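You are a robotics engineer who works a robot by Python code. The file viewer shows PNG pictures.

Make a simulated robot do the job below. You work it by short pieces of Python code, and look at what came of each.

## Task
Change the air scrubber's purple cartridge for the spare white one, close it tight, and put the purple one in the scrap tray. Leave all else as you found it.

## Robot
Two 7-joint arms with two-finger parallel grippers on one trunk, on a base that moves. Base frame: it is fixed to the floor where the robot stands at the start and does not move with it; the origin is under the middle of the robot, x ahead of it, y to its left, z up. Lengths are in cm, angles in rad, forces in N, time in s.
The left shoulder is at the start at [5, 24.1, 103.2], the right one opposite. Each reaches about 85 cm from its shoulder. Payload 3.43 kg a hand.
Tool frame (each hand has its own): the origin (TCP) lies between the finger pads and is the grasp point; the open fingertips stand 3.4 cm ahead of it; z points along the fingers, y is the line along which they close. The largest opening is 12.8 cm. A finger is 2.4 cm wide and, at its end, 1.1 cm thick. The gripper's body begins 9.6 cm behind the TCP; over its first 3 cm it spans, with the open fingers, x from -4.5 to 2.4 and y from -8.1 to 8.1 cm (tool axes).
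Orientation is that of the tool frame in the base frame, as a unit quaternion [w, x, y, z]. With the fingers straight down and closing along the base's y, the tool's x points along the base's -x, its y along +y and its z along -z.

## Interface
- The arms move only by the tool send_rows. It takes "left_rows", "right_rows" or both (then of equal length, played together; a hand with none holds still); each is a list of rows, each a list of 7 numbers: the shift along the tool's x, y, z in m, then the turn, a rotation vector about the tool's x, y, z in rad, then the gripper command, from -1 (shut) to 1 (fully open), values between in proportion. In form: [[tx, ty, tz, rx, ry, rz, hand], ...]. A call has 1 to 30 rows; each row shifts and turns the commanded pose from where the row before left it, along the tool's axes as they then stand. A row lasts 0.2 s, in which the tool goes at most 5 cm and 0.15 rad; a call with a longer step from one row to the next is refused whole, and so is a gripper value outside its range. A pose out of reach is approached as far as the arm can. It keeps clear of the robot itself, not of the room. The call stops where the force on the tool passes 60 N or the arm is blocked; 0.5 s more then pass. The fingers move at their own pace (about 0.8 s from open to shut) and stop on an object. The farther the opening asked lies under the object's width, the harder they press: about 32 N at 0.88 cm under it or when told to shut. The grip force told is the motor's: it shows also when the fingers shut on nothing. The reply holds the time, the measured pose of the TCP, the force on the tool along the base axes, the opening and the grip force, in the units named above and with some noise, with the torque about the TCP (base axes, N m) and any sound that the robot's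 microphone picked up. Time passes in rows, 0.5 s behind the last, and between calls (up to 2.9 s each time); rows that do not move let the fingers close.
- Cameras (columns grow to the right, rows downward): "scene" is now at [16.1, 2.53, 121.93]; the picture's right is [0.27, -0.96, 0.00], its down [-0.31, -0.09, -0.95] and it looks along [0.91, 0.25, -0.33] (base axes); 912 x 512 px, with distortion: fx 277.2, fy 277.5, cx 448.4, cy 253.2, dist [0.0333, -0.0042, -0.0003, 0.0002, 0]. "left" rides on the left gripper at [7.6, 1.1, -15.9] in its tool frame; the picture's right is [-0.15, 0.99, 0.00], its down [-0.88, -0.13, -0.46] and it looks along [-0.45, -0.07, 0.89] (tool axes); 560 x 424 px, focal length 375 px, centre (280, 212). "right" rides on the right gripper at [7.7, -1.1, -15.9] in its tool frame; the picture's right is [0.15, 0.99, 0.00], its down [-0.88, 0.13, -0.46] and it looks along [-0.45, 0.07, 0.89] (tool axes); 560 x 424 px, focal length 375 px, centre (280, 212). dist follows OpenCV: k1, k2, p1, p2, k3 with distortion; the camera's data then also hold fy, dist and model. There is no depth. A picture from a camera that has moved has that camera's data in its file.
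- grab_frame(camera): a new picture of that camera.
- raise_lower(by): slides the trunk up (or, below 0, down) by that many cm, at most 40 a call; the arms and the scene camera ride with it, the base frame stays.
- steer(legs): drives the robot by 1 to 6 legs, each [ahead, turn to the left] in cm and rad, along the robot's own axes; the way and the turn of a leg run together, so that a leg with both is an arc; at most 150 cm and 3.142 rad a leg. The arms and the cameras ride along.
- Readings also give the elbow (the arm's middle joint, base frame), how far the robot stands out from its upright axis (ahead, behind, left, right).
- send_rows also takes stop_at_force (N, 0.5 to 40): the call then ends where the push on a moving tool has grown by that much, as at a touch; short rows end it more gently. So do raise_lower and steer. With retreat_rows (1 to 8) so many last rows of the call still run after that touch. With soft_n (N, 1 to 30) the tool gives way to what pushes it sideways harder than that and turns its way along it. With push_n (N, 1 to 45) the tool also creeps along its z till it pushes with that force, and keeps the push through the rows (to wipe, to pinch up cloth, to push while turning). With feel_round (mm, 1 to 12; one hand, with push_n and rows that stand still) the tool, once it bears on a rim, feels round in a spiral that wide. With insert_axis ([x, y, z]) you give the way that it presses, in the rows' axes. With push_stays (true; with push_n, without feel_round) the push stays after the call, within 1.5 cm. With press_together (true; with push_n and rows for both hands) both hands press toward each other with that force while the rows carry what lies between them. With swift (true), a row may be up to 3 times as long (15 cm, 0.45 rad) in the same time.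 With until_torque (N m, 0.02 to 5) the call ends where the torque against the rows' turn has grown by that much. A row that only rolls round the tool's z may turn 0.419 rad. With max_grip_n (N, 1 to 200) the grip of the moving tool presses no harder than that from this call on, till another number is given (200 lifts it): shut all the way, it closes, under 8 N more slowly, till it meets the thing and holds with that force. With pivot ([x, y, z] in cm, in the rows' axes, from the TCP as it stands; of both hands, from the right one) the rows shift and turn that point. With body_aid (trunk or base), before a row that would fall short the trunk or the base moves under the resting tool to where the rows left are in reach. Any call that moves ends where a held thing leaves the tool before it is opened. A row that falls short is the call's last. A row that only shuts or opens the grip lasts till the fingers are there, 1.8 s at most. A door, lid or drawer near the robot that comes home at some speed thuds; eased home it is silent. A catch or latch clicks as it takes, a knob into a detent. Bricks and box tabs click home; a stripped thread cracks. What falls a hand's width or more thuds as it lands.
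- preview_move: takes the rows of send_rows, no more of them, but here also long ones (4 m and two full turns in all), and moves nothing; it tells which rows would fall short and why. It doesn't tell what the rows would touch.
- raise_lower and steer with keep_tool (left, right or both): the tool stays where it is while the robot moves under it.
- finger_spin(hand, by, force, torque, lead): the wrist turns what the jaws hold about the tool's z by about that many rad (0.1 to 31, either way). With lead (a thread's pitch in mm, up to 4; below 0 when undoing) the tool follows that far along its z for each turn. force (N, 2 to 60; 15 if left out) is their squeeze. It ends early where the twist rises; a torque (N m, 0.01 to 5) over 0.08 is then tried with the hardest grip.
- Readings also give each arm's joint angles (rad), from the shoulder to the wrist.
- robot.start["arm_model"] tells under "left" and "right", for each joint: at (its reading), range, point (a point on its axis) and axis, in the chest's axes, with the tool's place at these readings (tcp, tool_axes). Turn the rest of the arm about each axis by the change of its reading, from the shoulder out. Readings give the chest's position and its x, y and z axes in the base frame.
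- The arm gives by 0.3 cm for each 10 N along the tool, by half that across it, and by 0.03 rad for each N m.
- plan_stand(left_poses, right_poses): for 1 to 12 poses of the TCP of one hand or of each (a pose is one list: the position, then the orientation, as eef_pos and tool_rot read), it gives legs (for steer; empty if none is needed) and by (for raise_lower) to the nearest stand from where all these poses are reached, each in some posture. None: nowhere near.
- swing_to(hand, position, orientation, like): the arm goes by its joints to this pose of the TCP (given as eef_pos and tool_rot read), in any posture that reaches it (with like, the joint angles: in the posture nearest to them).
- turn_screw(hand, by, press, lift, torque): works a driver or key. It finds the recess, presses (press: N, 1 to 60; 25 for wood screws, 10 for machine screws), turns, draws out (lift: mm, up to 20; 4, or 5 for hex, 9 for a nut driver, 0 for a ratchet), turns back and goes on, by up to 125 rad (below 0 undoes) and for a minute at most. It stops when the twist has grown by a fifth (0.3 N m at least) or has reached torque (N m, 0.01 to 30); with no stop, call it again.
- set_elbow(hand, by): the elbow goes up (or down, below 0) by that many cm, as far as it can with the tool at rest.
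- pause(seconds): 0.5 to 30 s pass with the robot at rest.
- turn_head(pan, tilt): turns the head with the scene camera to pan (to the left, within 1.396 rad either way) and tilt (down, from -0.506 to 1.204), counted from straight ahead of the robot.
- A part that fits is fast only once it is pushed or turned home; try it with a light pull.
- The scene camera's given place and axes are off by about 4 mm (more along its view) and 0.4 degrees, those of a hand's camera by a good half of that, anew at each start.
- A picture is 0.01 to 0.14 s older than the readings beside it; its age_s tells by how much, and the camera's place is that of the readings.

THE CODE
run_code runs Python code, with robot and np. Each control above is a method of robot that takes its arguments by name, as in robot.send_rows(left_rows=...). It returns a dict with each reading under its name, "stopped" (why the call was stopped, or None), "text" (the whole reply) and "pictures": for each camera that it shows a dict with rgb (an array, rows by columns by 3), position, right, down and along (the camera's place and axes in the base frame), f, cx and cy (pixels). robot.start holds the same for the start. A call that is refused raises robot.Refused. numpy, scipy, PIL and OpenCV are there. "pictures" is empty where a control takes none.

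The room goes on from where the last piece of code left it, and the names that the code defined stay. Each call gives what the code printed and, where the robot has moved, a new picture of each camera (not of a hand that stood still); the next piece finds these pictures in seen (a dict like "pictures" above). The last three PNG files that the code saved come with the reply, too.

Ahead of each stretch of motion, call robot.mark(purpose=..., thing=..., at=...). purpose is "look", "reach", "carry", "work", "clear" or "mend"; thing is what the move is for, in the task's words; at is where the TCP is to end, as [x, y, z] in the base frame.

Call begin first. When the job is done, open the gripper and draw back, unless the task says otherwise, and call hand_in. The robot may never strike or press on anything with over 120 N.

Request:
begin()

```text
The code runs in /workdir/runs/start0.
t: 0.0
left_eef_pos: [35.46, 26.12, 102.35]
left_tool_rot: [0.001, 0.0, 1.0, 0.0]
left_wrist_force: [-0.2, -0.7, -0.2]
left_moment: [0.0, 0.02, 0.02]
left_grip_width: 12.8
left_grasp_force: 0.1
left_joint angles: [-0.33, 2.3, 0.799, 1.929, -0.81, 1.613, -2.354]
left_elbow: [13.33, 46.55, 123.35]
right_eef_pos: [37.03, -4.7, 107.3]
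right_tool_rot: [0.0, 0.0, 1.0, 0.001]
right_wrist_force: [0.3, 0.1, 0.2]
right_moment: [0.02, 0.04, 0.03]
right_grip_width: 12.81
right_grasp_force: 0.0
right_joint angles: [2.066, 0.295, -1.278, 1.543, -1.066, 1.981, -1.716]
right_elbow: [31.31, -31.34, 117.94]
trunk travel left (down, up): [-20.3, 19.8]
robot x, y, heading: [-0.53, -0.08, -0.002]
stands out: [41.4, 28.0, 53.7, 37.9]
chest position: [0.03, 0.09, 103.09]
chest axes: [[1.0, 0.0, 0.0], [0.0, 1.0, 0.0], [0.0, 0.0, 1.0]]
head pan, tilt: [0.271, 0.332]
at 0 s; pictures: scene, right, left
```

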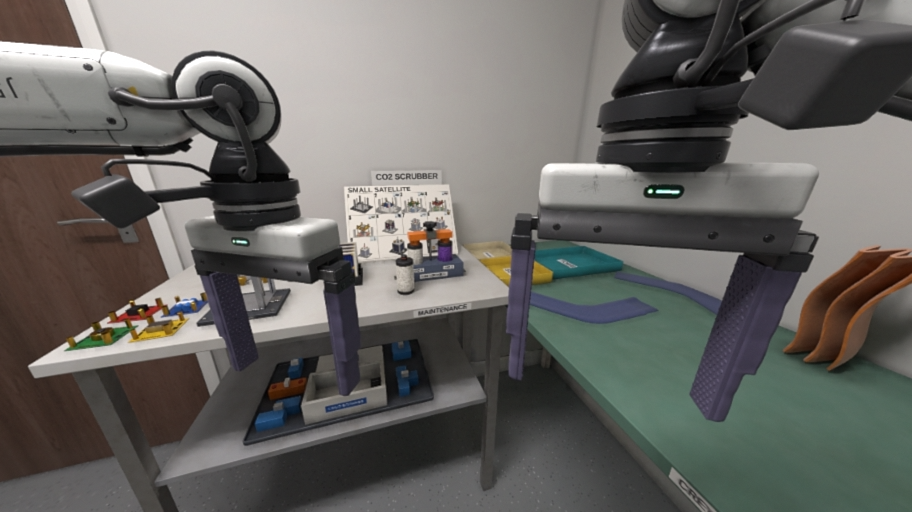

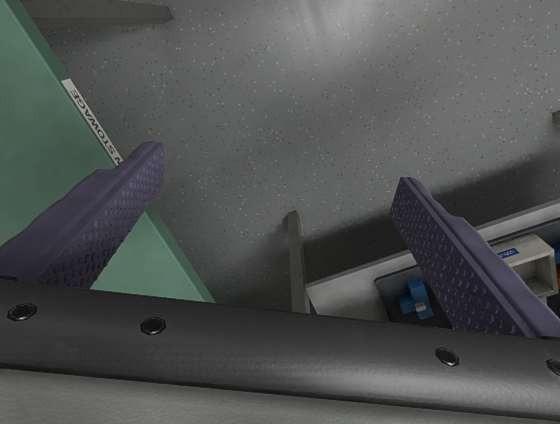

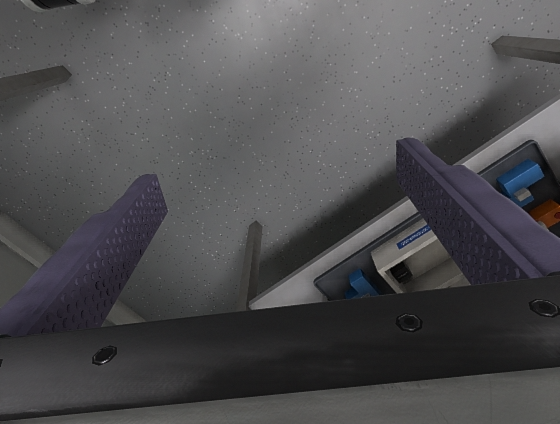

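```python
import numpy as np, cv2, json
from PIL import Image
print(robot.start.keys())
P=robot.start['pictures']
for k,v in P.items():
    print(k,{a:(b if a!='rgb' else b.shape) for a,b in v.items()})
print(robot.start['arm_model'])
def crop(pic,x0,y0,x1,y1,s=6,name='c.png'):
    im=Image.fromarray(pic['rgb'] if isinstance(pic,dict) else pic).crop((x0,y0,x1,y1)).resize(((x1-x0)*s,(y1-y0)*s),Image.LANCZOS); im.save(name)
crop(P['scene'],330,160,570,320,5,'c.png')
print([m for m in dir(robot) if not m.startswith('_')])
```

```text
dict_keys(['stopped', 'text', 't', 'left_eef_pos', 'left_tool_rot', 'left_wrist_force', 'left_moment', 'left_grip_width', 'left_grasp_force', 'left_joint angles', 'left_elbow', 'right_eef_pos', 'right_tool_rot', 'right_wrist_force', 'right_moment', 'right_grip_width', 'right_grasp_force', 'right_joint angles', 'right_elbow', 'trunk travel left (down, up)', 'robot x, y, heading', 'stands out', 'chest position', 'chest axes', 'head pan, tilt', 'pictures', 'arm_model'])
scene {'position': array([ 16.1 ,   2.53, 121.93]), 'right': array([ 0.268 , -0.9634,  0.    ]), 'down': array([-0.3132, -0.0871, -0.9457]), 'along': array([ 0.9111,  0.2535, -0.3251]), 'f': 277.2, 'cx': 448.4, 'cy': 253.2, 'fy': 277.5, 'dist': array([ 0.0333, -0.0042, -0.0003,  0.0002,  0.    ]), 'model': 'radial', 'age_s': 0.099, 'rgb': (512, 912, 3)}
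right {'position': array([ 29.21,  -5.86, 123.38]), 'right': array([-0.1478,  0.9891,  0.0024]), 'down': array([0.8803, 0.1304, 0.4561]), 'along': array([ 0.4508,  0.0695, -0.8899]), 'f': 374.7, 'cx': 280.0, 'cy': 212.0, 'age_s': 0.086, 'rgb': (424, 560, 3)}
left {'position': array([ 27.72,  27.19, 118.21]), 'right': array([0.1444, 0.9895, 0.0014]), 'down': array([ 0.8811, -0.1292,  0.455 ]), 'along': array([ 0.4505, -0.0645, -0.8904]), 'f': 374.7, 'cx': 280.0, 'cy': 212.0, 'age_s': 0.084, 'rgb': (424, 560, 3)}
{'left': {'at': [-0.32987, 2.29999, 0.79971, 1.92772, -0.81053, 1.61303, -2.35358], 'range': [[-1.15192, 2.96706], [-0.40143, 2.56563], [-2.56563, 2.56563], [0.03491, 2.51327], [-2.86234, 2.86234], [-2.00713, 2.00713], [-3.00197, 3.00197]], 'point': [[5.0, 17.68, 0.0], [5.0, 24.12, 0.0], [7.01, 31.05, 5.86], [13.36, 46.28, 20.1], [21.11, 40.54, 21.88], [35.48, 26.09, 22.74], [35.48, 26.09, 17.24]], 'axis': [[0.0, -1.0, 0.0], [0.9461, 0.0, -0.324], [-0.2159, -0.7457, -0.6303], [0.5101, 0.4643, -0.724], [-0.7046, 0.7083, -0.0422], [0.7089, 0.7053, -0.0001], [0.0001, 0.0001, 1.0]], 'slides': [False, False, False, False, False, False, False], 'tcp': [35.48, 26.09, -0.86], 'tool_axes': [[-1.0, 0.0, 0.0001], [0.0, 1.0, -0.0001], [-0.0001, -0.0001, -1.0]]}, 'right': {'at': [2.06664, 0.29531, -1.27793, 1.54252, -1.0657, 1.98025, -1.71531], 'range': [[-1.15192, 2.96706], [-0.40143, 2.56563], [-2.56563, 2.56563], [0.03491, 2.51327], [-2.86234, 2.86234], [-2.00713, 2.00713], [-3.00197, 3.00197]], 'point': [[5.0, -17.67, 0.0], [5.0, -24.11, 0.0], [12.83, -26.82, 4.23], [31.3, -31.3, 14.88], [34.24, -23.23, 19.6], [36.92, -4.72, 27.74], [36.93, -4.71, 22.24]], 'axis': [[0.0, -1.0, 0.0], [0.4757, 0.0, -0.8796], [0.8415, -0.291, 0.4551], [-0.5294, -0.2761, 0.8022], [0.1315, 0.9074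, 0.3991], [-0.9896, 0.1436, -0.0004], [0.0005, 0.0011, -1.0]], 'slides': [False, False, False, False, False, False, False], 'tcp': [36.94, -4.69, 4.14], 'tool_axes': [[-1.0, -0.0005, -0.0005], [-0.0005, 1.0, 0.0011], [0.0005, 0.0011, -1.0]]}}
['Refused', 'start']
at 0 s; pictures: c.png
```

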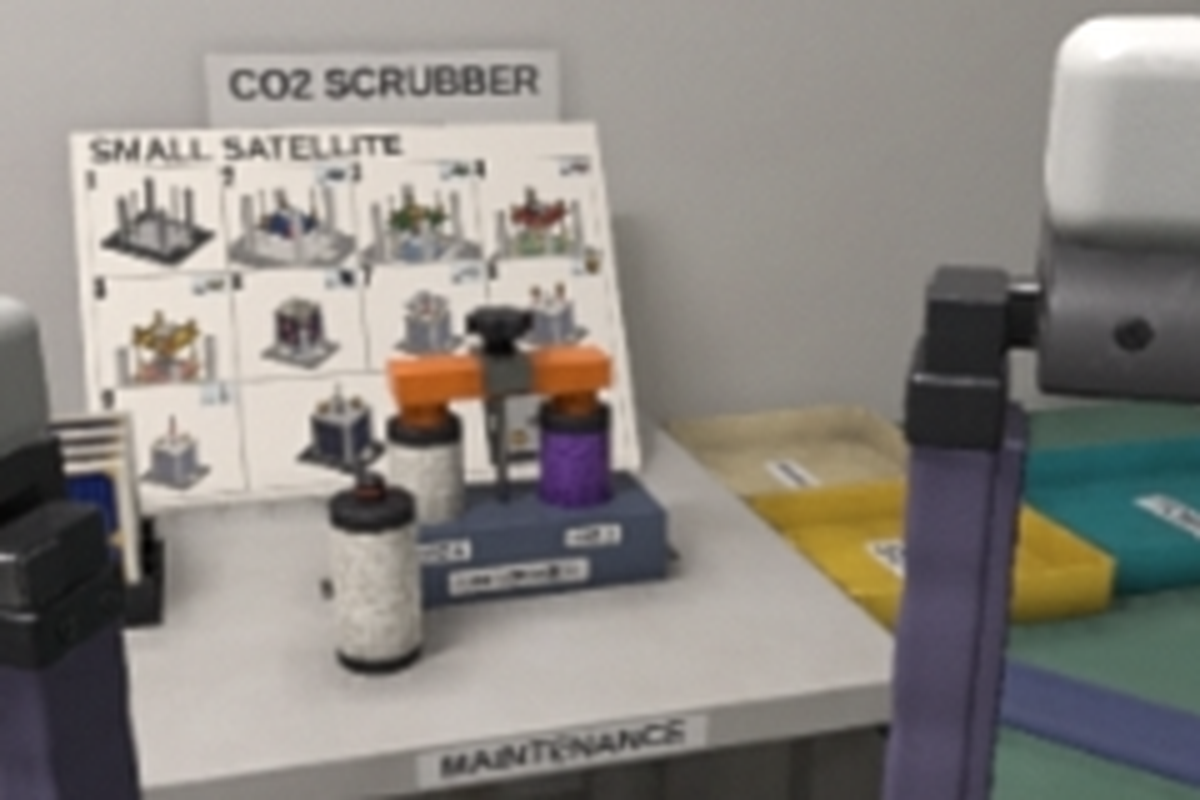

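```python
from scipy.spatial.transform import Rotation as Rot
def ray(pic,u,v):
    K=np.array([[pic['f'],0,pic['cx']],[0,pic.get('fy',pic['f']),pic['cy']],[0,0,1.]])
    d=np.array(pic.get('dist',np.zeros(5)),float)
    x,y=cv2.undistortPointsIter(np.array([[[u,v]]],float),K,d,None,None,(3,100,1e-10))[0,0]
    r=np.array(pic['right'])*x+np.array(pic['down'])*y+np.array(pic['along'])
    return np.array(pic['position'],float), r/np.linalg.norm(r)
def onz(pic,u,v,z):
    o,r=ray(pic,u,v); return o+r*(z-o[2])/r[2]
def proj(pic,p):
    p=np.atleast_2d(np.array(p,float))-pic['position']
    c=np.stack([p@pic['right'],p@pic['down'],p@pic['along']],1)
    K=np.array([[pic['f'],0,pic['cx']],[0,pic.get('fy',pic['f']),pic['cy']],[0,0,1.]])
    d=np.array(pic.get('dist',np.zeros(5)),float)
    return cv2.projectPoints(c,np.zeros(3),np.zeros(3),K,d)[0][:,0,:].squeeze()
def tri(obs):
    A=np.zeros((3,3));b=np.zeros(3)
    for pic,u,v in obs:
        o,r=ray(pic,u,v); M=np.eye(3)-np.outer(r,r); A+=M;b+=M@o
    p=np.linalg.solve(A,b)
    return p,[np.round(proj(pic,p)-[u,v],1) for pic,u,v in obs]
np.set_printoptions(precision=2,suppress=True)
S0=P['scene']
print('leg foot',onz(S0,487,488,0), onz(P['right'],293,212,0), onz(P['left'],256,222,0))
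print('left leg',onz(P['left'],495,45,0), 'green leg',onz(P['right'],172,14,0),onz(P['left'],70,72,0))
for z in (70,75,80,85,90):
    print(z,'corner',onz(S0,508,296,z),'left',onz(S0,29,366,z),'spare',onz(S0,405.5,292,z),'scrub',onz(S0,464,275,z),onz(S0,415,281,z))
crop(S0,440,220,740,340,4,'c.png')
```

```text
leg foot [91.74  8.03  0.  ] [91.01  8.53  0.  ] [90.27  9.52  0.  ]
left leg [42.94 87.88  0.  ] green leg [ 32.29 -36.88   0.  ] [ 32.22 -36.39  -0.  ]
70 corner [117.65   6.22  70.  ] left [ 46.5  123.17  70.  ] spare [109.92  46.86  70.  ] scrub [133.33  27.56  70.  ] [120.94  47.16  70.  ]
75 corner [107.88   5.86  75.  ] left [ 43.57 111.56  75.  ] spare [100.89  42.59  75.  ] scrub [122.04  25.15  75.  ] [110.84  42.86  75.  ]
80 corner [98.1   5.51 80.  ] left [40.65 99.94 80.  ] spare [91.85 38.32 80.  ] scrub [110.76  22.74  80.  ] [100.75  38.57  80.  ]
85 corner [88.32  5.15 85.  ] left [37.72 88.32 85.  ] spare [82.82 34.05 85.  ] scrub [99.47 20.33 85.  ] [90.66 34.27 85.  ]
90 corner [78.54  4.8  90.  ] left [34.79 76.71 90.  ] spare [73.79 29.79 90.  ] scrub [88.18 17.92 90.  ] [80.56 29.97 90.  ]
at 0 s; pictures: c.png
```

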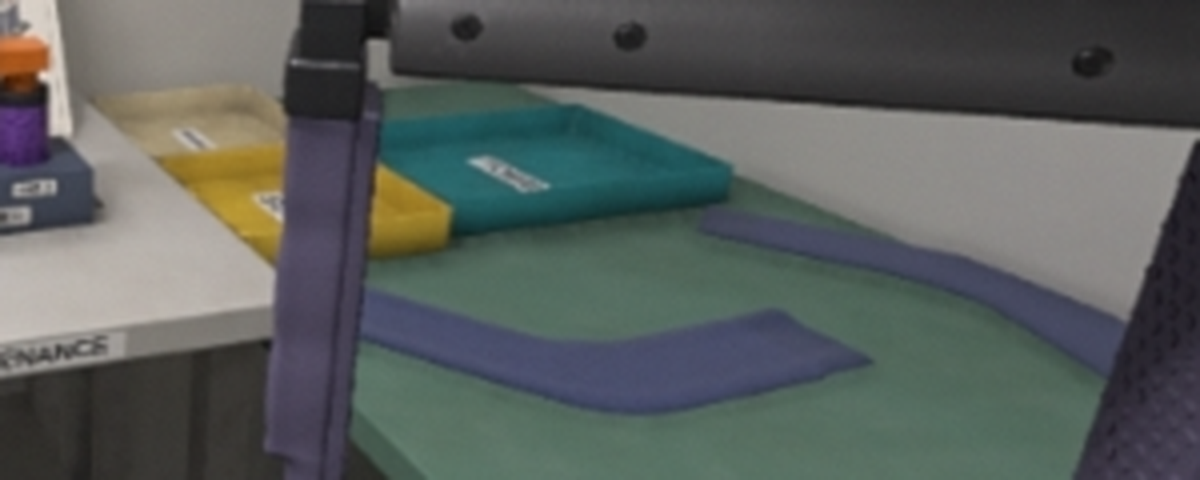

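```python
th=0.547
def AN(p): 
    p=np.array(p,float); return np.array([p[0]*np.cos(th)+p[1]*np.sin(th),-p[0]*np.sin(th)+p[1]*np.cos(th),*p[2:]])
def XY(p):
    p=np.array(p,float); return np.array([p[0]*np.cos(th)-p[1]*np.sin(th),p[0]*np.sin(th)+p[1]*np.cos(th),*p[2:]])
for z in (70,75,80,85):
    print(z,AN(onz(S0,672,466,z)),AN(onz(S0,533,326,z)),AN(onz(P['right'],68,78,z)),AN(onz(P['right'],215,302,z)),'trays',AN(onz(S0,512,272,z)),AN(onz(S0,488,254,z)),AN(onz(S0,567,263,z)))
crop(S0,0,230,380,400,3,'c.png')
crop(S0,220,320,520,470,4,'d.png')
def quat(R):
    q=Rot.from_matrix(R).as_quat(); return [q[3],q[0],q[1],q[2]]
def Rq(q): return Rot.from_quat([q[1],q[2],q[3],q[0]]).as_matrix()
Rdown=np.array([[-1,0,0],[0,1,0],[0,0,-1.]])
def Rz(a): return Rot.from_rotvec([0,0,a]).as_matrix()
q=quat(Rz(th)@Rdown)
print(robot.plan_stand(right_poses=[[*XY([100,-25,103]),*q],[*XY([100,-25,118]),*q],[*XY([88,-14,94]),*q],[*XY([105,-52,90]),*q]]))
```

```text
70 [ 38.57 -53.86  70.  ] [ 82.77 -54.01  70.  ] [ 17.26 -49.19  70.  ] [ 59.55 -48.79  70.  ] trays [125.39 -69.18  70.  ] [152.92 -68.7   70.  ] [ 128.57 -102.35   70.  ]
75 [ 36.31 -49.28  75.  ] [ 76.25 -49.4   75.  ] [ 17.7  -46.47  75.  ] [ 56.02 -46.11  75.  ] trays [114.77 -63.11  75.  ] [139.65 -62.68  75.  ] [117.65 -93.1   75.  ]
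80 [ 34.05 -44.69  80.  ] [ 69.74 -44.8   80.  ] [ 18.13 -43.76  80.  ] [ 52.5  -43.43  80.  ] trays [104.14 -57.05  80.  ] [126.37 -56.67  80.  ] [106.72 -83.84  80.  ]
85 [ 31.78 -40.1   85.  ] [ 63.22 -40.2   85.  ] [ 18.57 -41.04  85.  ] [ 48.97 -40.76  85.  ] trays [ 93.52 -50.99  85.  ] [113.1  -50.65  85.  ] [ 95.79 -74.58  85.  ]
{'stopped': None, 'text': 'legs: [[0.0, 0.405], [57.12, 0.0], [0.0, 0.119]]\nby: 10.0', 'legs': [[0.0, 0.405], [57.12, 0.0], [0.0, 0.119]], 'by': 10.0, 'pictures': {}}
at 0 s; pictures: scene, c.png, d.png
```

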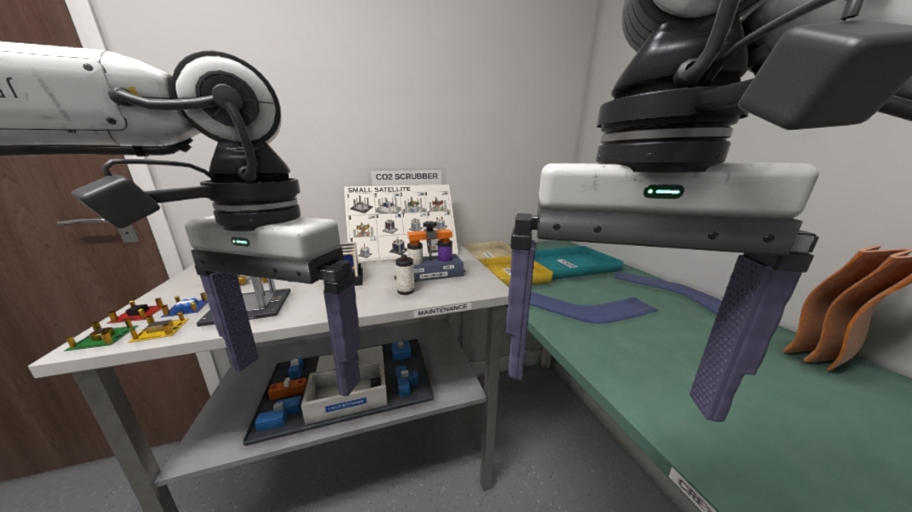

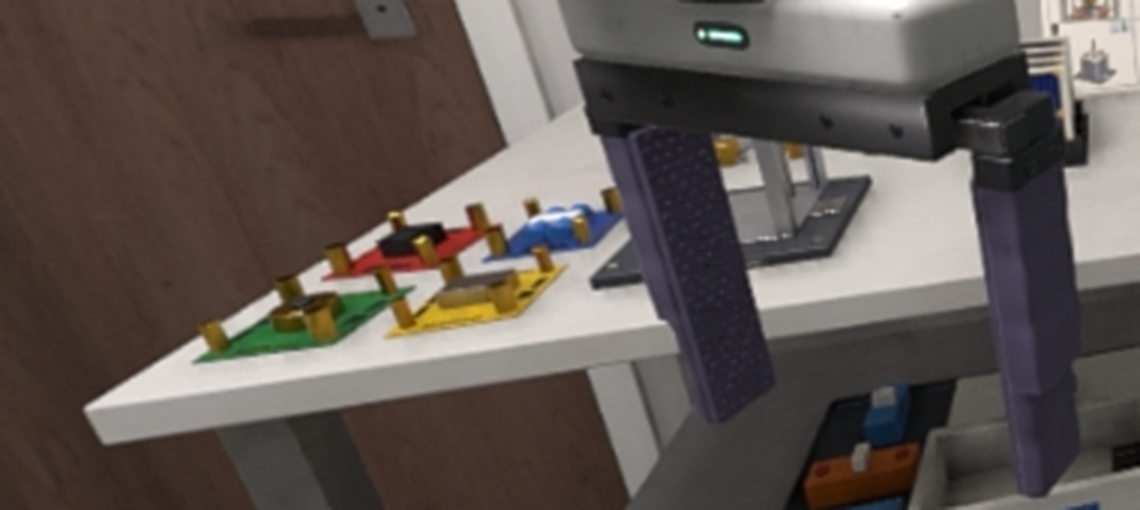

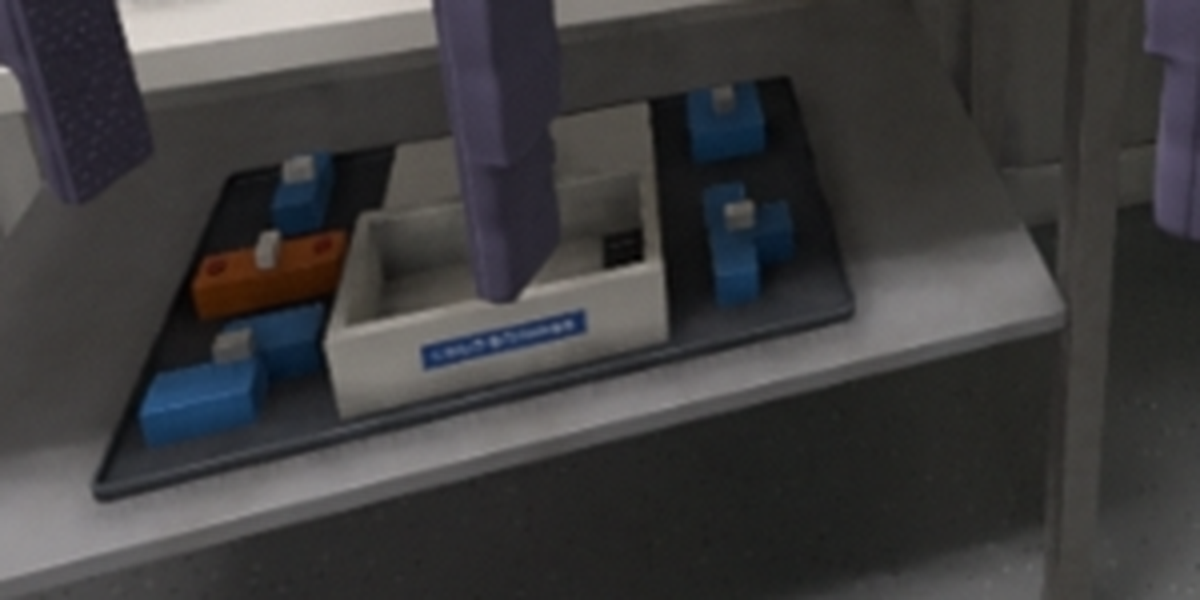

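```python
robot.mark(purpose="reach",thing="air scrubber",at=[80,36,121])
r=robot.raise_lower(by=14)
print(r['text'])
S1=robot.grab_frame(camera='scene')['pictures']['scene']
crop(S1,340,190,640,350,4,'c.png')
```

```text
t: 2.3
left_eef_pos: [35.53, 26.13, 116.28]
left_tool_rot: [0.001, 0.0, 1.0, 0.0]
left_wrist_force: [0.0, 0.9, 0.3]
left_moment: [-0.02, 0.02, -0.01]
left_grip_width: 12.8
left_grasp_force: 0.1
left_joint angles: [-0.33, 2.3, 0.799, 1.929, -0.81, 1.613, -2.353]
left_elbow: [13.39, 46.34, 136.96]
right_eef_pos: [37.09, -4.79, 121.26]
right_tool_rot: [0.0, 0.0, 1.0, 0.001]
right_wrist_force: [0.5, -0.8, 0.0]
right_moment: [0.01, 0.0, 0.02]
right_grip_width: 12.81
right_grasp_force: 0.1
right_joint angles: [2.065, 0.297, -1.278, 1.543, -1.066, 1.979, -1.716]
right_elbow: [31.35, -31.2, 132.38]
trunk travel left (down, up): [-34.3, 5.8]
robot x, y, heading: [-0.53, -0.08, -0.002]
stands out: [41.5, 28.0, 53.7, 37.9]
chest position: [-0.1, -0.05, 117.18]
chest axes: [[1.0, 0.0, -0.0001], [0.0, 1.0, 0.0], [0.0001, 0.0, 1.0]]
head pan, tilt: [0.271, 0.332]
at 2 s; pictures: scene, right, left, c.png
```

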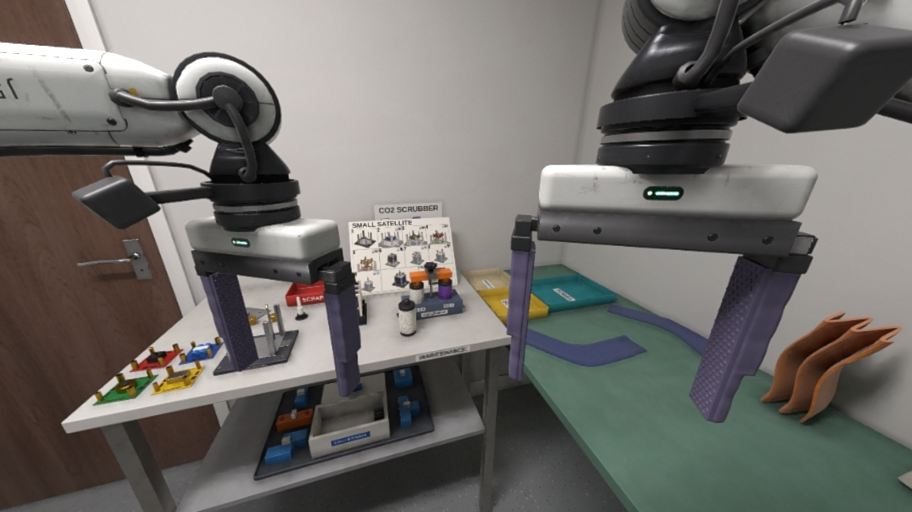

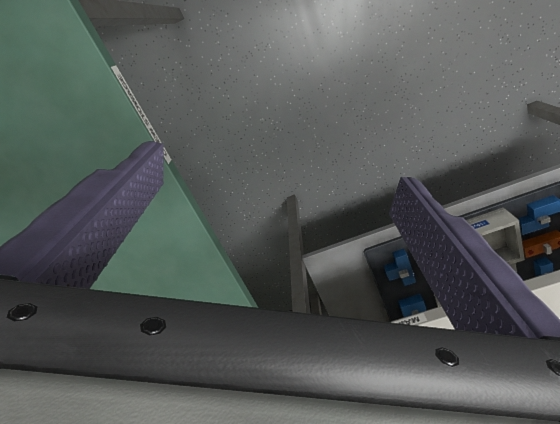

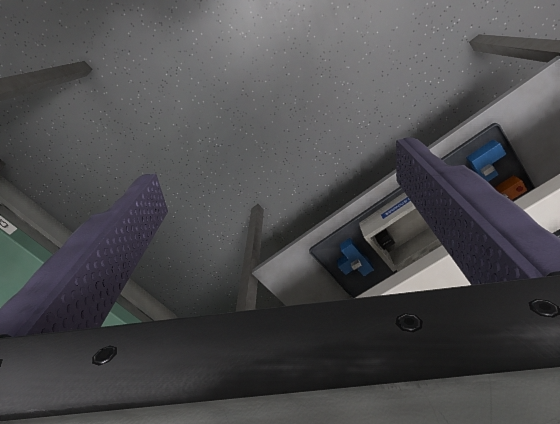

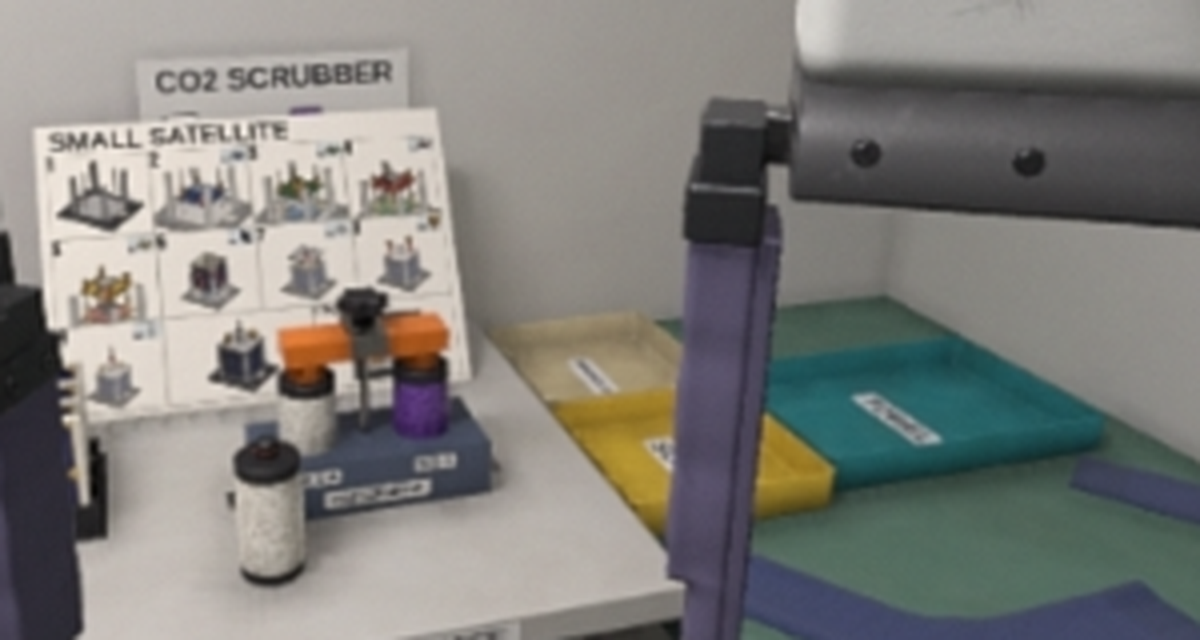

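```python
crop(S1,230,260,430,380,6,'c.png')
for nm,a,b in [('corner L',(29,366),(62,423)),('knob',(429.7,223.5),(430.8,265)),('spare',(404.2,257),(406.5,301)),('scrub FR',(463.5,275.5),(463,312))]:
    p,e=tri([(S0,*a),(S1,*b)]); print(nm,AN(p),e)
for z in (82,83): print(AN(onz(S1,288,307,z)),AN(onz(S1,324,304,z)), AN(onz(S1,301,318,z)),AN(onz(S1,366,324,z)))
print(robot.plan_stand(right_poses=[[*XY([104,-27,100]),*q],[*XY([104,-27,116]),*q],[*XY([92,-14,92]),*q]],left_poses=[[*XY([104,-32,94]),*q],[*XY([104,-32,110]),*q],[*XY([118,20,96]),*q],[*XY([92,-14,92]),*q]])['text'])
```

```text
corner L [78.81 56.48 84.61] [array([-0.1,  0.1]), array([ 0.1, -0.1])]
knob [ 98.83 -23.83 102.43] [array([0.1, 0. ]), array([-0.1,  0. ])]
spare [ 89.62 -14.28  95.37] [array([-0.1,  0. ]), array([ 0.1, -0. ])]
scrub FR [ 96.27 -34.49  84.49] [array([0.1, 0. ]), array([-0.1, -0. ])]
[122.09  26.8   82.  ] [120.73  14.12  82.  ] [112.3   20.52  82.  ] [101.94  -1.46  82.  ]
[120.11  26.19  83.  ] [118.77  13.74  83.  ] [110.49  20.02  83.  ] [100.33  -1.55  83.  ]
legs: None
by: None
at 2 s; pictures: scene, c.png
```

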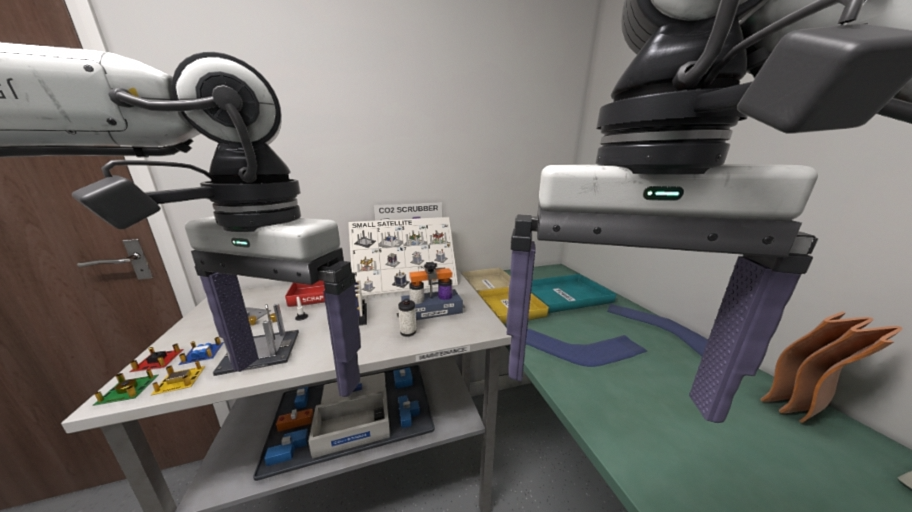

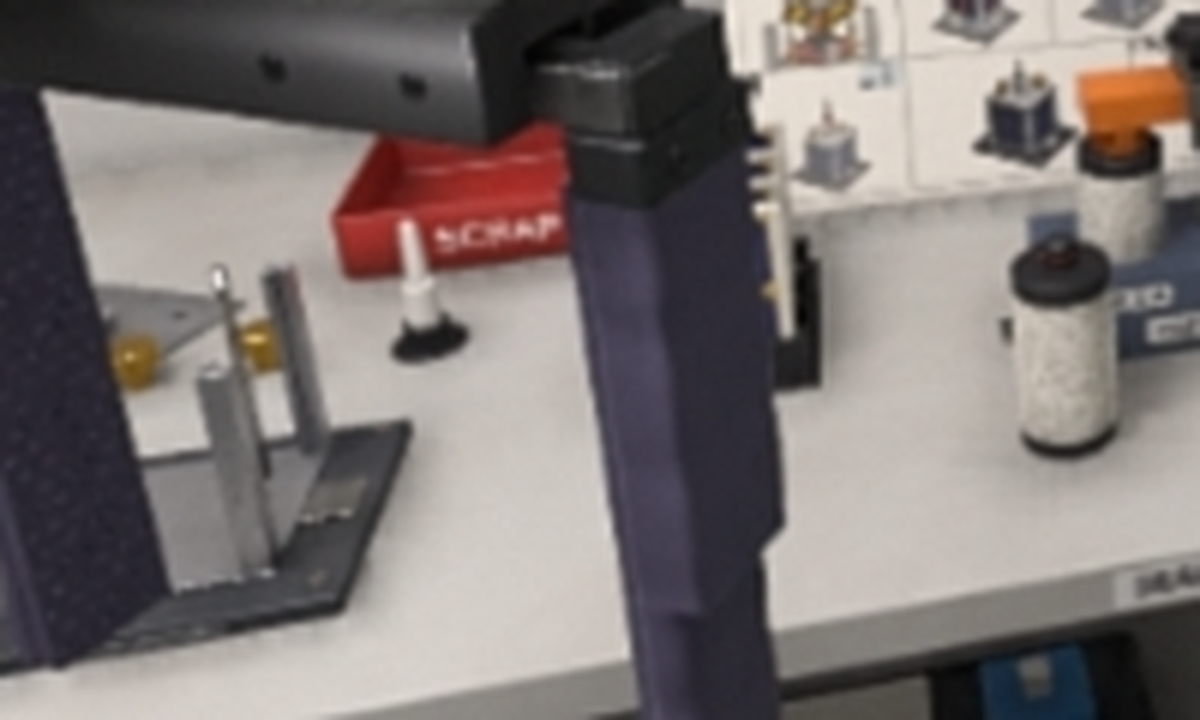

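```python
from scipy.optimize import least_squares
AM=robot.start['arm_model']
def fk(hand,qj,all_=False):
    m=AM[hand]; R=np.eye(3); t=np.zeros(3); pts=[]
    for i in range(7):
        ax=np.array(m['axis'][i]);ax/=np.linalg.norm(ax); p=np.array(m['point'][i])
        pts.append(R@p+t)
        Ri=Rot.from_rotvec(ax*(qj[i]-m['at'][i])).as_matrix()
        t=t+R@(p-Ri@p); R=R@Ri
    tcp=R@np.array(m['tcp'])+t; Rt=R@np.array(m['tool_axes']).T
    return (tcp,Rt,pts) if all_ else (tcp,Rt)
def ik(hand,p,R,q0):
    rg=np.array(AM[hand]['range']); q0=np.clip(q0,rg[:,0]+.031,rg[:,1]-.031)
    def f(x):
        a,b=fk(hand,x); return np.r_[a-p,30*Rot.from_matrix(b@R.T).as_rotvec(),0.1*(x-q0)]
    s=least_squares(f,q0,bounds=(rg[:,0]+.03,rg[:,1]-.03)); return s.x,np.linalg.norm(s.fun[:6])
def Ry(a): return Rot.from_rotvec([0,a,0]).as_matrix()
def Rx(a): return Rot.from_rotvec([a,0,0]).as_matrix()
def test(stand,hand,poses,zc=117.1):
    a,n,h=stand; q0=np.array(AM[hand]['at'])
    for nm,p,yaw,tilt in poses:
        pc=Rz(-h)@(np.array(p,float)-[a,n,zc]); Rc=Rz(yaw-h)@Ry(-tilt)@Rdown
        q0,e=ik(hand,pc,Rc,q0); print('  ',hand,nm,round(e,2),q0,'elbow',fk(hand,q0,True)[2][3])
for st in [(54,-8,-0.25),(56,-8,-0.15),(56,-9,0)]:
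    print(st)
    test(st,'left',[('purple up',(99,-29.5,110),-0.6,0),('purple',(99,-29.5,95),-0.6,0),('tray',(121,17,94),-0.2,0),('spare',(89.6,-14.3,93),-0.6,0)])
    test(st,'right',[('knob',(99,-23.8,103),0,0),('knob up',(99,-23.8,118),0,0),('knob 90',(99,-23.8,103),1.57,0),('knob -90',(99,-23.8,103),-1.57,0)])
ql=quat(Rz(th-0.6)@Rdown)
print(robot.plan_stand(right_poses=[[*XY([99,-24,102]),*q],[*XY([99,-24,116]),*q]],left_poses=[[*XY([99,-29.5,95]),*ql],[*XY([99,-29.5,110]),*ql],[*XY([121,17,94]),*ql],[*XY([89.6,-14,93]),*ql]])['text'])
```

```text
(54, -8, -0.25)
   left purple up 18.81 [-1.12  2.54  1.48  1.87 -1.2   1.25 -2.24] elbow [29.06 40.14 11.38]
   left purple 19.79 [-1.12  2.54  1.17  1.98 -1.31  0.96 -2.22] elbow [29.24 40.26 10.81]
   left tray 1.17 [-1.12  2.51  0.6   1.04 -0.89  1.21 -2.97] elbow [28.89 41.46  9.67]
   left spare 7.87 [-1.12  2.54  1.14  2.18 -1.36  1.08 -2.03] elbow [29.25 40.28 10.75]
   right knob 0.0 [ 1.75  0.29 -1.51  1.47 -1.41  1.69 -2.2 ] elbow [ 34.76 -31.11   5.49]
   right knob up 0.0 [ 1.99  0.18 -1.39  1.18 -1.27  1.95 -2.3 ] elbow [ 33.03 -27.81  12.86]
   right knob 90 15.04 [ 1.82  0.3  -1.59  1.99 -1.57  1.58 -2.97] elbow [ 34.26 -31.44   7.4 ]
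   right knob -90 0.0 [ 1.93  0.28 -1.77  1.47 -1.22  1.52 -0.67] elbow [ 33.52 -30.77  10.35]
(56, -8, -0.15)
   left purple up 21.85 [-1.12  2.54  1.5   1.95 -1.19  1.18 -2.25] elbow [29.05 40.14 11.41]
   left purple 22.92 [-1.12  2.54  1.2   2.05 -1.32  0.91 -2.23] elbow [29.23 40.24 10.87]
   left tray 2.56 [-1.12  2.54  0.7   1.14 -0.95  1.18 -2.94] elbow [29.28 40.72  9.99]
   left spare 10.68 [-1.12  2.54  1.17  2.24 -1.37  1.05 -2.06] elbow [29.24 40.26 10.81]
   right knob 0.0 [ 1.74  0.47 -1.49  1.68 -1.4   1.71 -2.06] elbow [ 33.05 -36.47   5.02]
   right knob up 0.0 [ 1.99  0.37 -1.37  1.41 -1.22  1.97 -2.14] elbow [ 31.95 -33.44  12.3 ]
   right knob 90 12.41 [ 1.52  0.36 -1.2   2.03 -1.57  1.98 -2.97] elbow [ 34.63 -33.41  -0.65]
   right knob -90 0.0 [ 1.48  0.41 -1.15  1.68 -1.62  1.96 -0.48] elbow [ 34.09 -34.83  -1.91]
(56, -9, 0)
   left purple up 25.72 [-1.12  2.54  1.51  2.02 -1.19  1.09 -2.33] elbow [29.04 40.13 11.43]
   left purple 26.88 [-1.12  2.54  1.23  2.12 -1.33  0.86 -2.31] elbow [29.22 40.23 10.92]
   left tray 7.78 [-1.12  2.54  0.83  1.27 -1.07  1.11 -2.89] elbow [29.3  40.57 10.2 ]
   left spare 13.84 [-1.12  2.54  1.19  2.25 -1.37  1.   -2.19] elbow [29.23 40.25 10.84]
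   right knob 0.0 [ 1.74  0.66 -1.48  1.84 -1.39  1.73 -1.95] elbow [ 30.28 -41.58   4.52]
   right knob up 0.0 [ 2.01  0.55 -1.38  1.56 -1.17  1.98 -2.01] elbow [ 29.71 -38.66  11.93]
   right knob 90 9.89 [ 1.51  0.53 -1.17  2.09 -1.52  1.98 -2.97] elbow [ 32.65 -38.23  -0.87]
   right knob -90 0.0 [ 1.52  0.62 -1.2   1.83 -1.52  1.91 -0.35] elbow [ 31.33 -40.57  -0.68]
legs: [[0.0, 0.278], [54.6, 0.0], [0.0, -0.016]]
by: 0.0
at 2 s; pictures: scene
```

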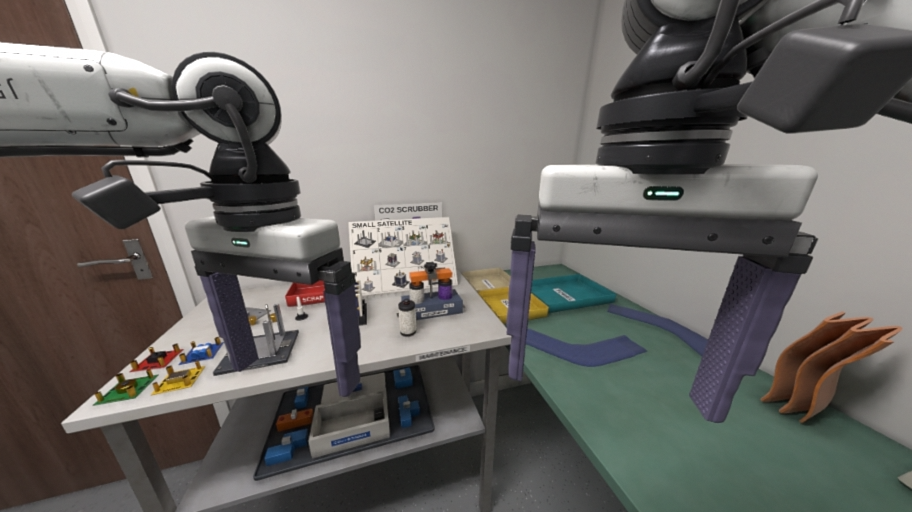

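```python
def test(stand,hand,poses,zc=117.1,q0=None):
    a,n,h=stand; q0=np.array(AM[hand]['at']) if q0 is None else np.array(q0)
    for nm,p,yaw,tilt in poses:
        pc=Rz(-h)@(np.array(p,float)-[a,n,zc]); Rc=Rz(yaw-h)@Ry(-tilt)@Rdown
        q0,e=ik(hand,pc,Rc,q0); print('  ',hand,nm,round(e,2),q0,'elbow',fk(hand,q0,True)[2][3])
for st in [(52,-13,-0.25),(54,-11,-0.2),(54,-12,-0.1)]:
  for q0 in ([2.0,0.6,-1.8,1.6,-1.2,1.6,-2.0],[2.0,0.6,-1.8,1.6,1.9,-1.6,1.0]):
    print(st)
    test(st,'left',[('purple up',(99,-29.5,110),-0.6,0),('purple',(99,-29.5,95),-0.6,0),('tray',(121,17,94),-0.6,0),('tray tilt',(122,17,92),-0.2,0.6),('spare',(89.6,-14.3,93),-0.6,0)],q0=q0)
```

```text
(52, -13, -0.25)
   left purple up 0.0 [ 1.98 -0.05 -1.68  1.   -1.16  1.69 -2.44] elbow [33.36 20.56 12.16]
   left purple 0.0 [ 1.76 -0.01 -1.81  1.18 -1.3   1.42 -2.35] elbow [35.52 21.91  5.36]
   left tray 8.32 [ 1.75  0.92 -1.88  1.29 -1.57  1.39 -2.97] elbow [24.99 47.7   3.07]
   left tray tilt 0.0 [ 1.64  1.19 -1.84  1.48 -1.79  0.81 -2.68] elbow [18.35 52.17  0.38]
   left spare 0.0 [ 1.82  0.49 -1.85  2.03 -1.44  1.33 -2.  ] elbow [32.53 37.    6.4 ]
(52, -13, -0.25)
   left purple up 0.0 [ 1.98 -0.05 -1.67  1.    1.98 -1.69  0.71] elbow [33.38 20.56 12.12]
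   left purple 0.0 [ 1.76 -0.01 -1.81  1.18  1.84 -1.43  0.79] elbow [35.53 21.92  5.31]
   left tray 0.0 [ 1.69  0.71 -1.87  0.69  1.8  -1.5  -0.39] elbow [29.58 42.98  2.26]
   left tray tilt 0.0 [ 1.61  1.19 -1.8   1.49  1.34 -0.82  0.46] elbow [18.29 52.2   0.06]
   left spare 0.0 [ 1.79  0.5  -1.83  2.03  1.68 -1.35  1.15] elbow [32.6  37.15  5.77]
(54, -11, -0.2)
   left purple up 0.0 [ 1.99 -0.19 -1.66  0.9  -1.15  1.69 -2.45] elbow [32.59 16.36 11.98]
   left purple 0.0 [ 1.76 -0.14 -1.81  1.09 -1.28  1.43 -2.35] elbow [34.95 17.75  5.21]
   left tray 7.01 [ 1.71  0.85 -1.8   1.29 -1.57  1.43 -2.97] elbow [26.83 46.08  2.55]
   left tray tilt 0.0 [ 1.58  1.13 -1.76  1.55 -1.88  0.86 -2.58] elbow [20.04 51.3  -0.28]
   left spare 0.0 [ 1.75  0.37 -1.77  1.99 -1.47  1.39 -1.95] elbow [34.25 33.4   4.82]
(54, -11, -0.2)
   left purple up 0.0 [ 1.98 -0.19 -1.66  0.9   1.99 -1.7   0.7 ] elbow [32.61 16.37 11.93]
   left purple 0.0 [ 1.76 -0.14 -1.8   1.09  1.86 -1.43  0.79] elbow [34.97 17.76  5.15]
   left tray 0.0 [ 1.7   0.68 -1.88  0.82  1.8  -1.48 -0.29] elbow [30.15 42.14  2.78]
   left tray tilt 0.0 [ 1.61  1.13 -1.8   1.55  1.27 -0.85  0.57] elbow [20.1  51.26  0.11]
   left spare 0.0 [ 1.77  0.36 -1.79  1.99  1.69 -1.36  1.19] elbow [34.17 33.27  5.5 ]
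(54, -12, -0.1)
   left purple up 0.0 [ 1.99 -0.32 -1.65  0.77 -1.14  1.71 -2.54] elbow [31.45 12.62 11.53]
   left purple 0.0 [ 1.75 -0.26 -1.8   0.98 -1.27  1.44 -2.44] elbow [34.05 14.23  4.84]
   left tray 8.25 [ 1.7   0.71 -1.81  1.23 -1.57  1.4  -2.97] elbow [29.63 42.85  2.76]
   left tray tilt 0.0 [ 1.57  0.97 -1.75  1.44 -1.82  0.84 -2.65] elbow [24.24 48.51 -0.38]
   left spare 0.0 [ 1.76  0.28 -1.77  1.92 -1.45  1.37 -2.03] elbow [34.89 30.77  5.22]
(54, -12, -0.1)
   left purple up 0.0 [ 1.98 -0.31 -1.65  0.77  1.99 -1.71  0.6 ] elbow [31.48 12.63 11.47]
   left purple 0.0 [ 1.75 -0.26 -1.8   0.98  1.87 -1.44  0.71] elbow [34.07 14.25  4.76]
   left tray 0.0 [ 1.65  0.45 -1.86  0.54  1.82 -1.51 -0.43] elbow [33.73 35.78  1.84]
   left tray tilt 0.0 [ 1.57  0.97 -1.75  1.44  1.32 -0.84  0.49] elbow [24.24 48.5  -0.37]
   left spare 0.0 [ 1.76  0.28 -1.77  1.92  1.69 -1.37  1.11] elbow [34.89 30.77  5.24]
at 2 s; pictures: none, as the robot has not moved
```

```python
robot.mark(purpose="reach",thing="air scrubber",at=[88,24,121])
r=robot.steer(legs=[[10,0.35],[44.5,-0.02]])
print(r['text'])
S2=robot.grab_frame(camera='scene')['pictures']['scene']
Image.fromarray(S2['rgb']).save('d.png')
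robot.mark(purpose="look",thing="air scrubber",at=list(r['right_eef_pos']))
r=robot.turn_head(pan=-0.05,tilt=0.8)
S3=robot.grab_frame(camera='scene')['pictures']['scene']
```

```text
t: 6.3
left_eef_pos: [76.09, 52.25, 116.22]
left_tool_rot: [0.0, -0.163, 0.987, 0.0]
left_wrist_force: [0.6, -0.8, -0.3]
left_moment: [0.03, 0.04, 0.0]
left_grip_width: 12.8
left_grasp_force: 0.1
left_joint angles: [-0.33, 2.299, 0.799, 1.929, -0.812, 1.613, -2.354]
left_elbow: [48.78, 64.33, 137.19]
right_eef_pos: [87.67, 23.58, 121.26]
right_tool_rot: [0.0, -0.162, 0.987, 0.001]
right_wrist_force: [-0.5, 1.2, 0.2]
right_moment: [-0.02, -0.01, -0.01]
right_grip_width: 12.81
right_grasp_force: 0.2
right_joint angles: [2.066, 0.295, -1.278, 1.541, -1.066, 1.981, -1.716]
right_elbow: [90.8, -3.46, 132.04]
trunk travel left (down, up): [-34.3, 5.8]
robot x, y, heading: [51.3, 16.14, 0.325]
stands out: [41.5, 28.0, 53.7, 37.9]
chest position: [51.11, 16.16, 117.13]
chest axes: [[0.9473, 0.3203, -0.0003], [-0.3203, 0.9473, 0.0001], [0.0004, 0.0, 1.0]]
head pan, tilt: [0.271, 0.332]
at 8 s; pictures: scene, right, left, d.png
```

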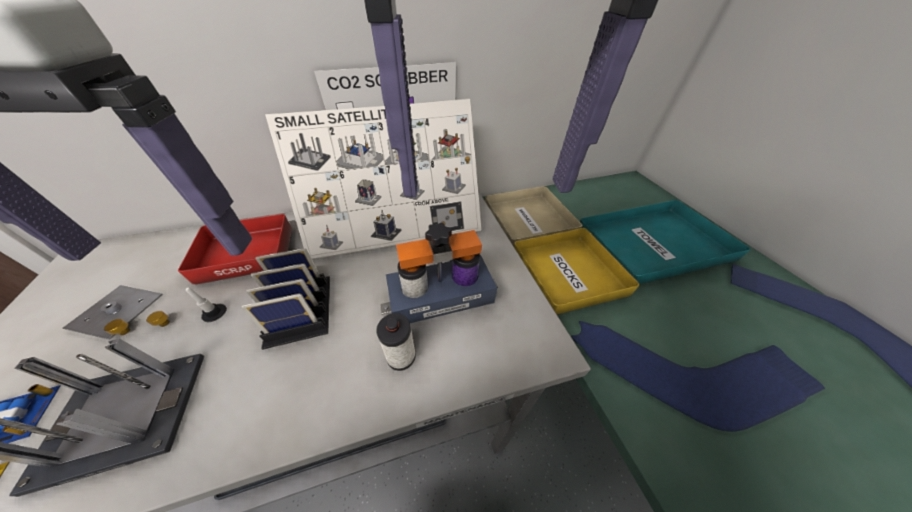

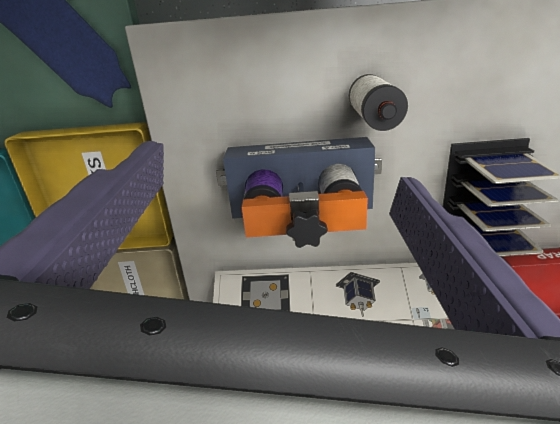

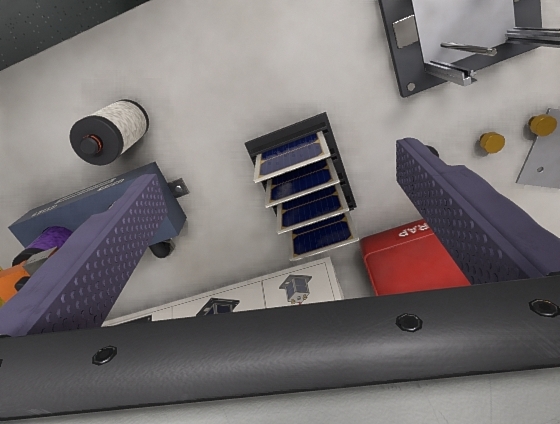

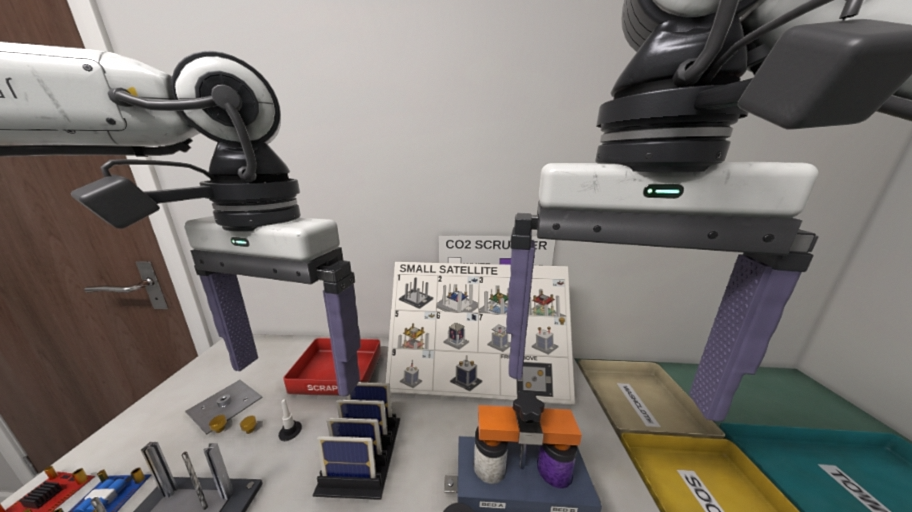

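```python
def grab(c,n=4):
    ps=[robot.grab_frame(camera=c)['pictures'][c] for _ in range(n)]
    p=dict(ps[-1]); p['rgb']=np.mean([x['rgb'].astype(float) for x in ps],0).round().astype(np.uint8)
    for k in ('position','right','down','along'): p[k]=np.mean([x[k] for x in ps],0)
    return p
S3=grab('scene');R3=grab('right');L3=grab('left')
crop(S3,360,210,510,380,7,'c.png')
crop(R3,205,60,425,260,5,'d.png')
crop(L3,0,80,220,320,5,'e.png')
```

```text
at 8 s; pictures: c.png, d.png, e.png
```

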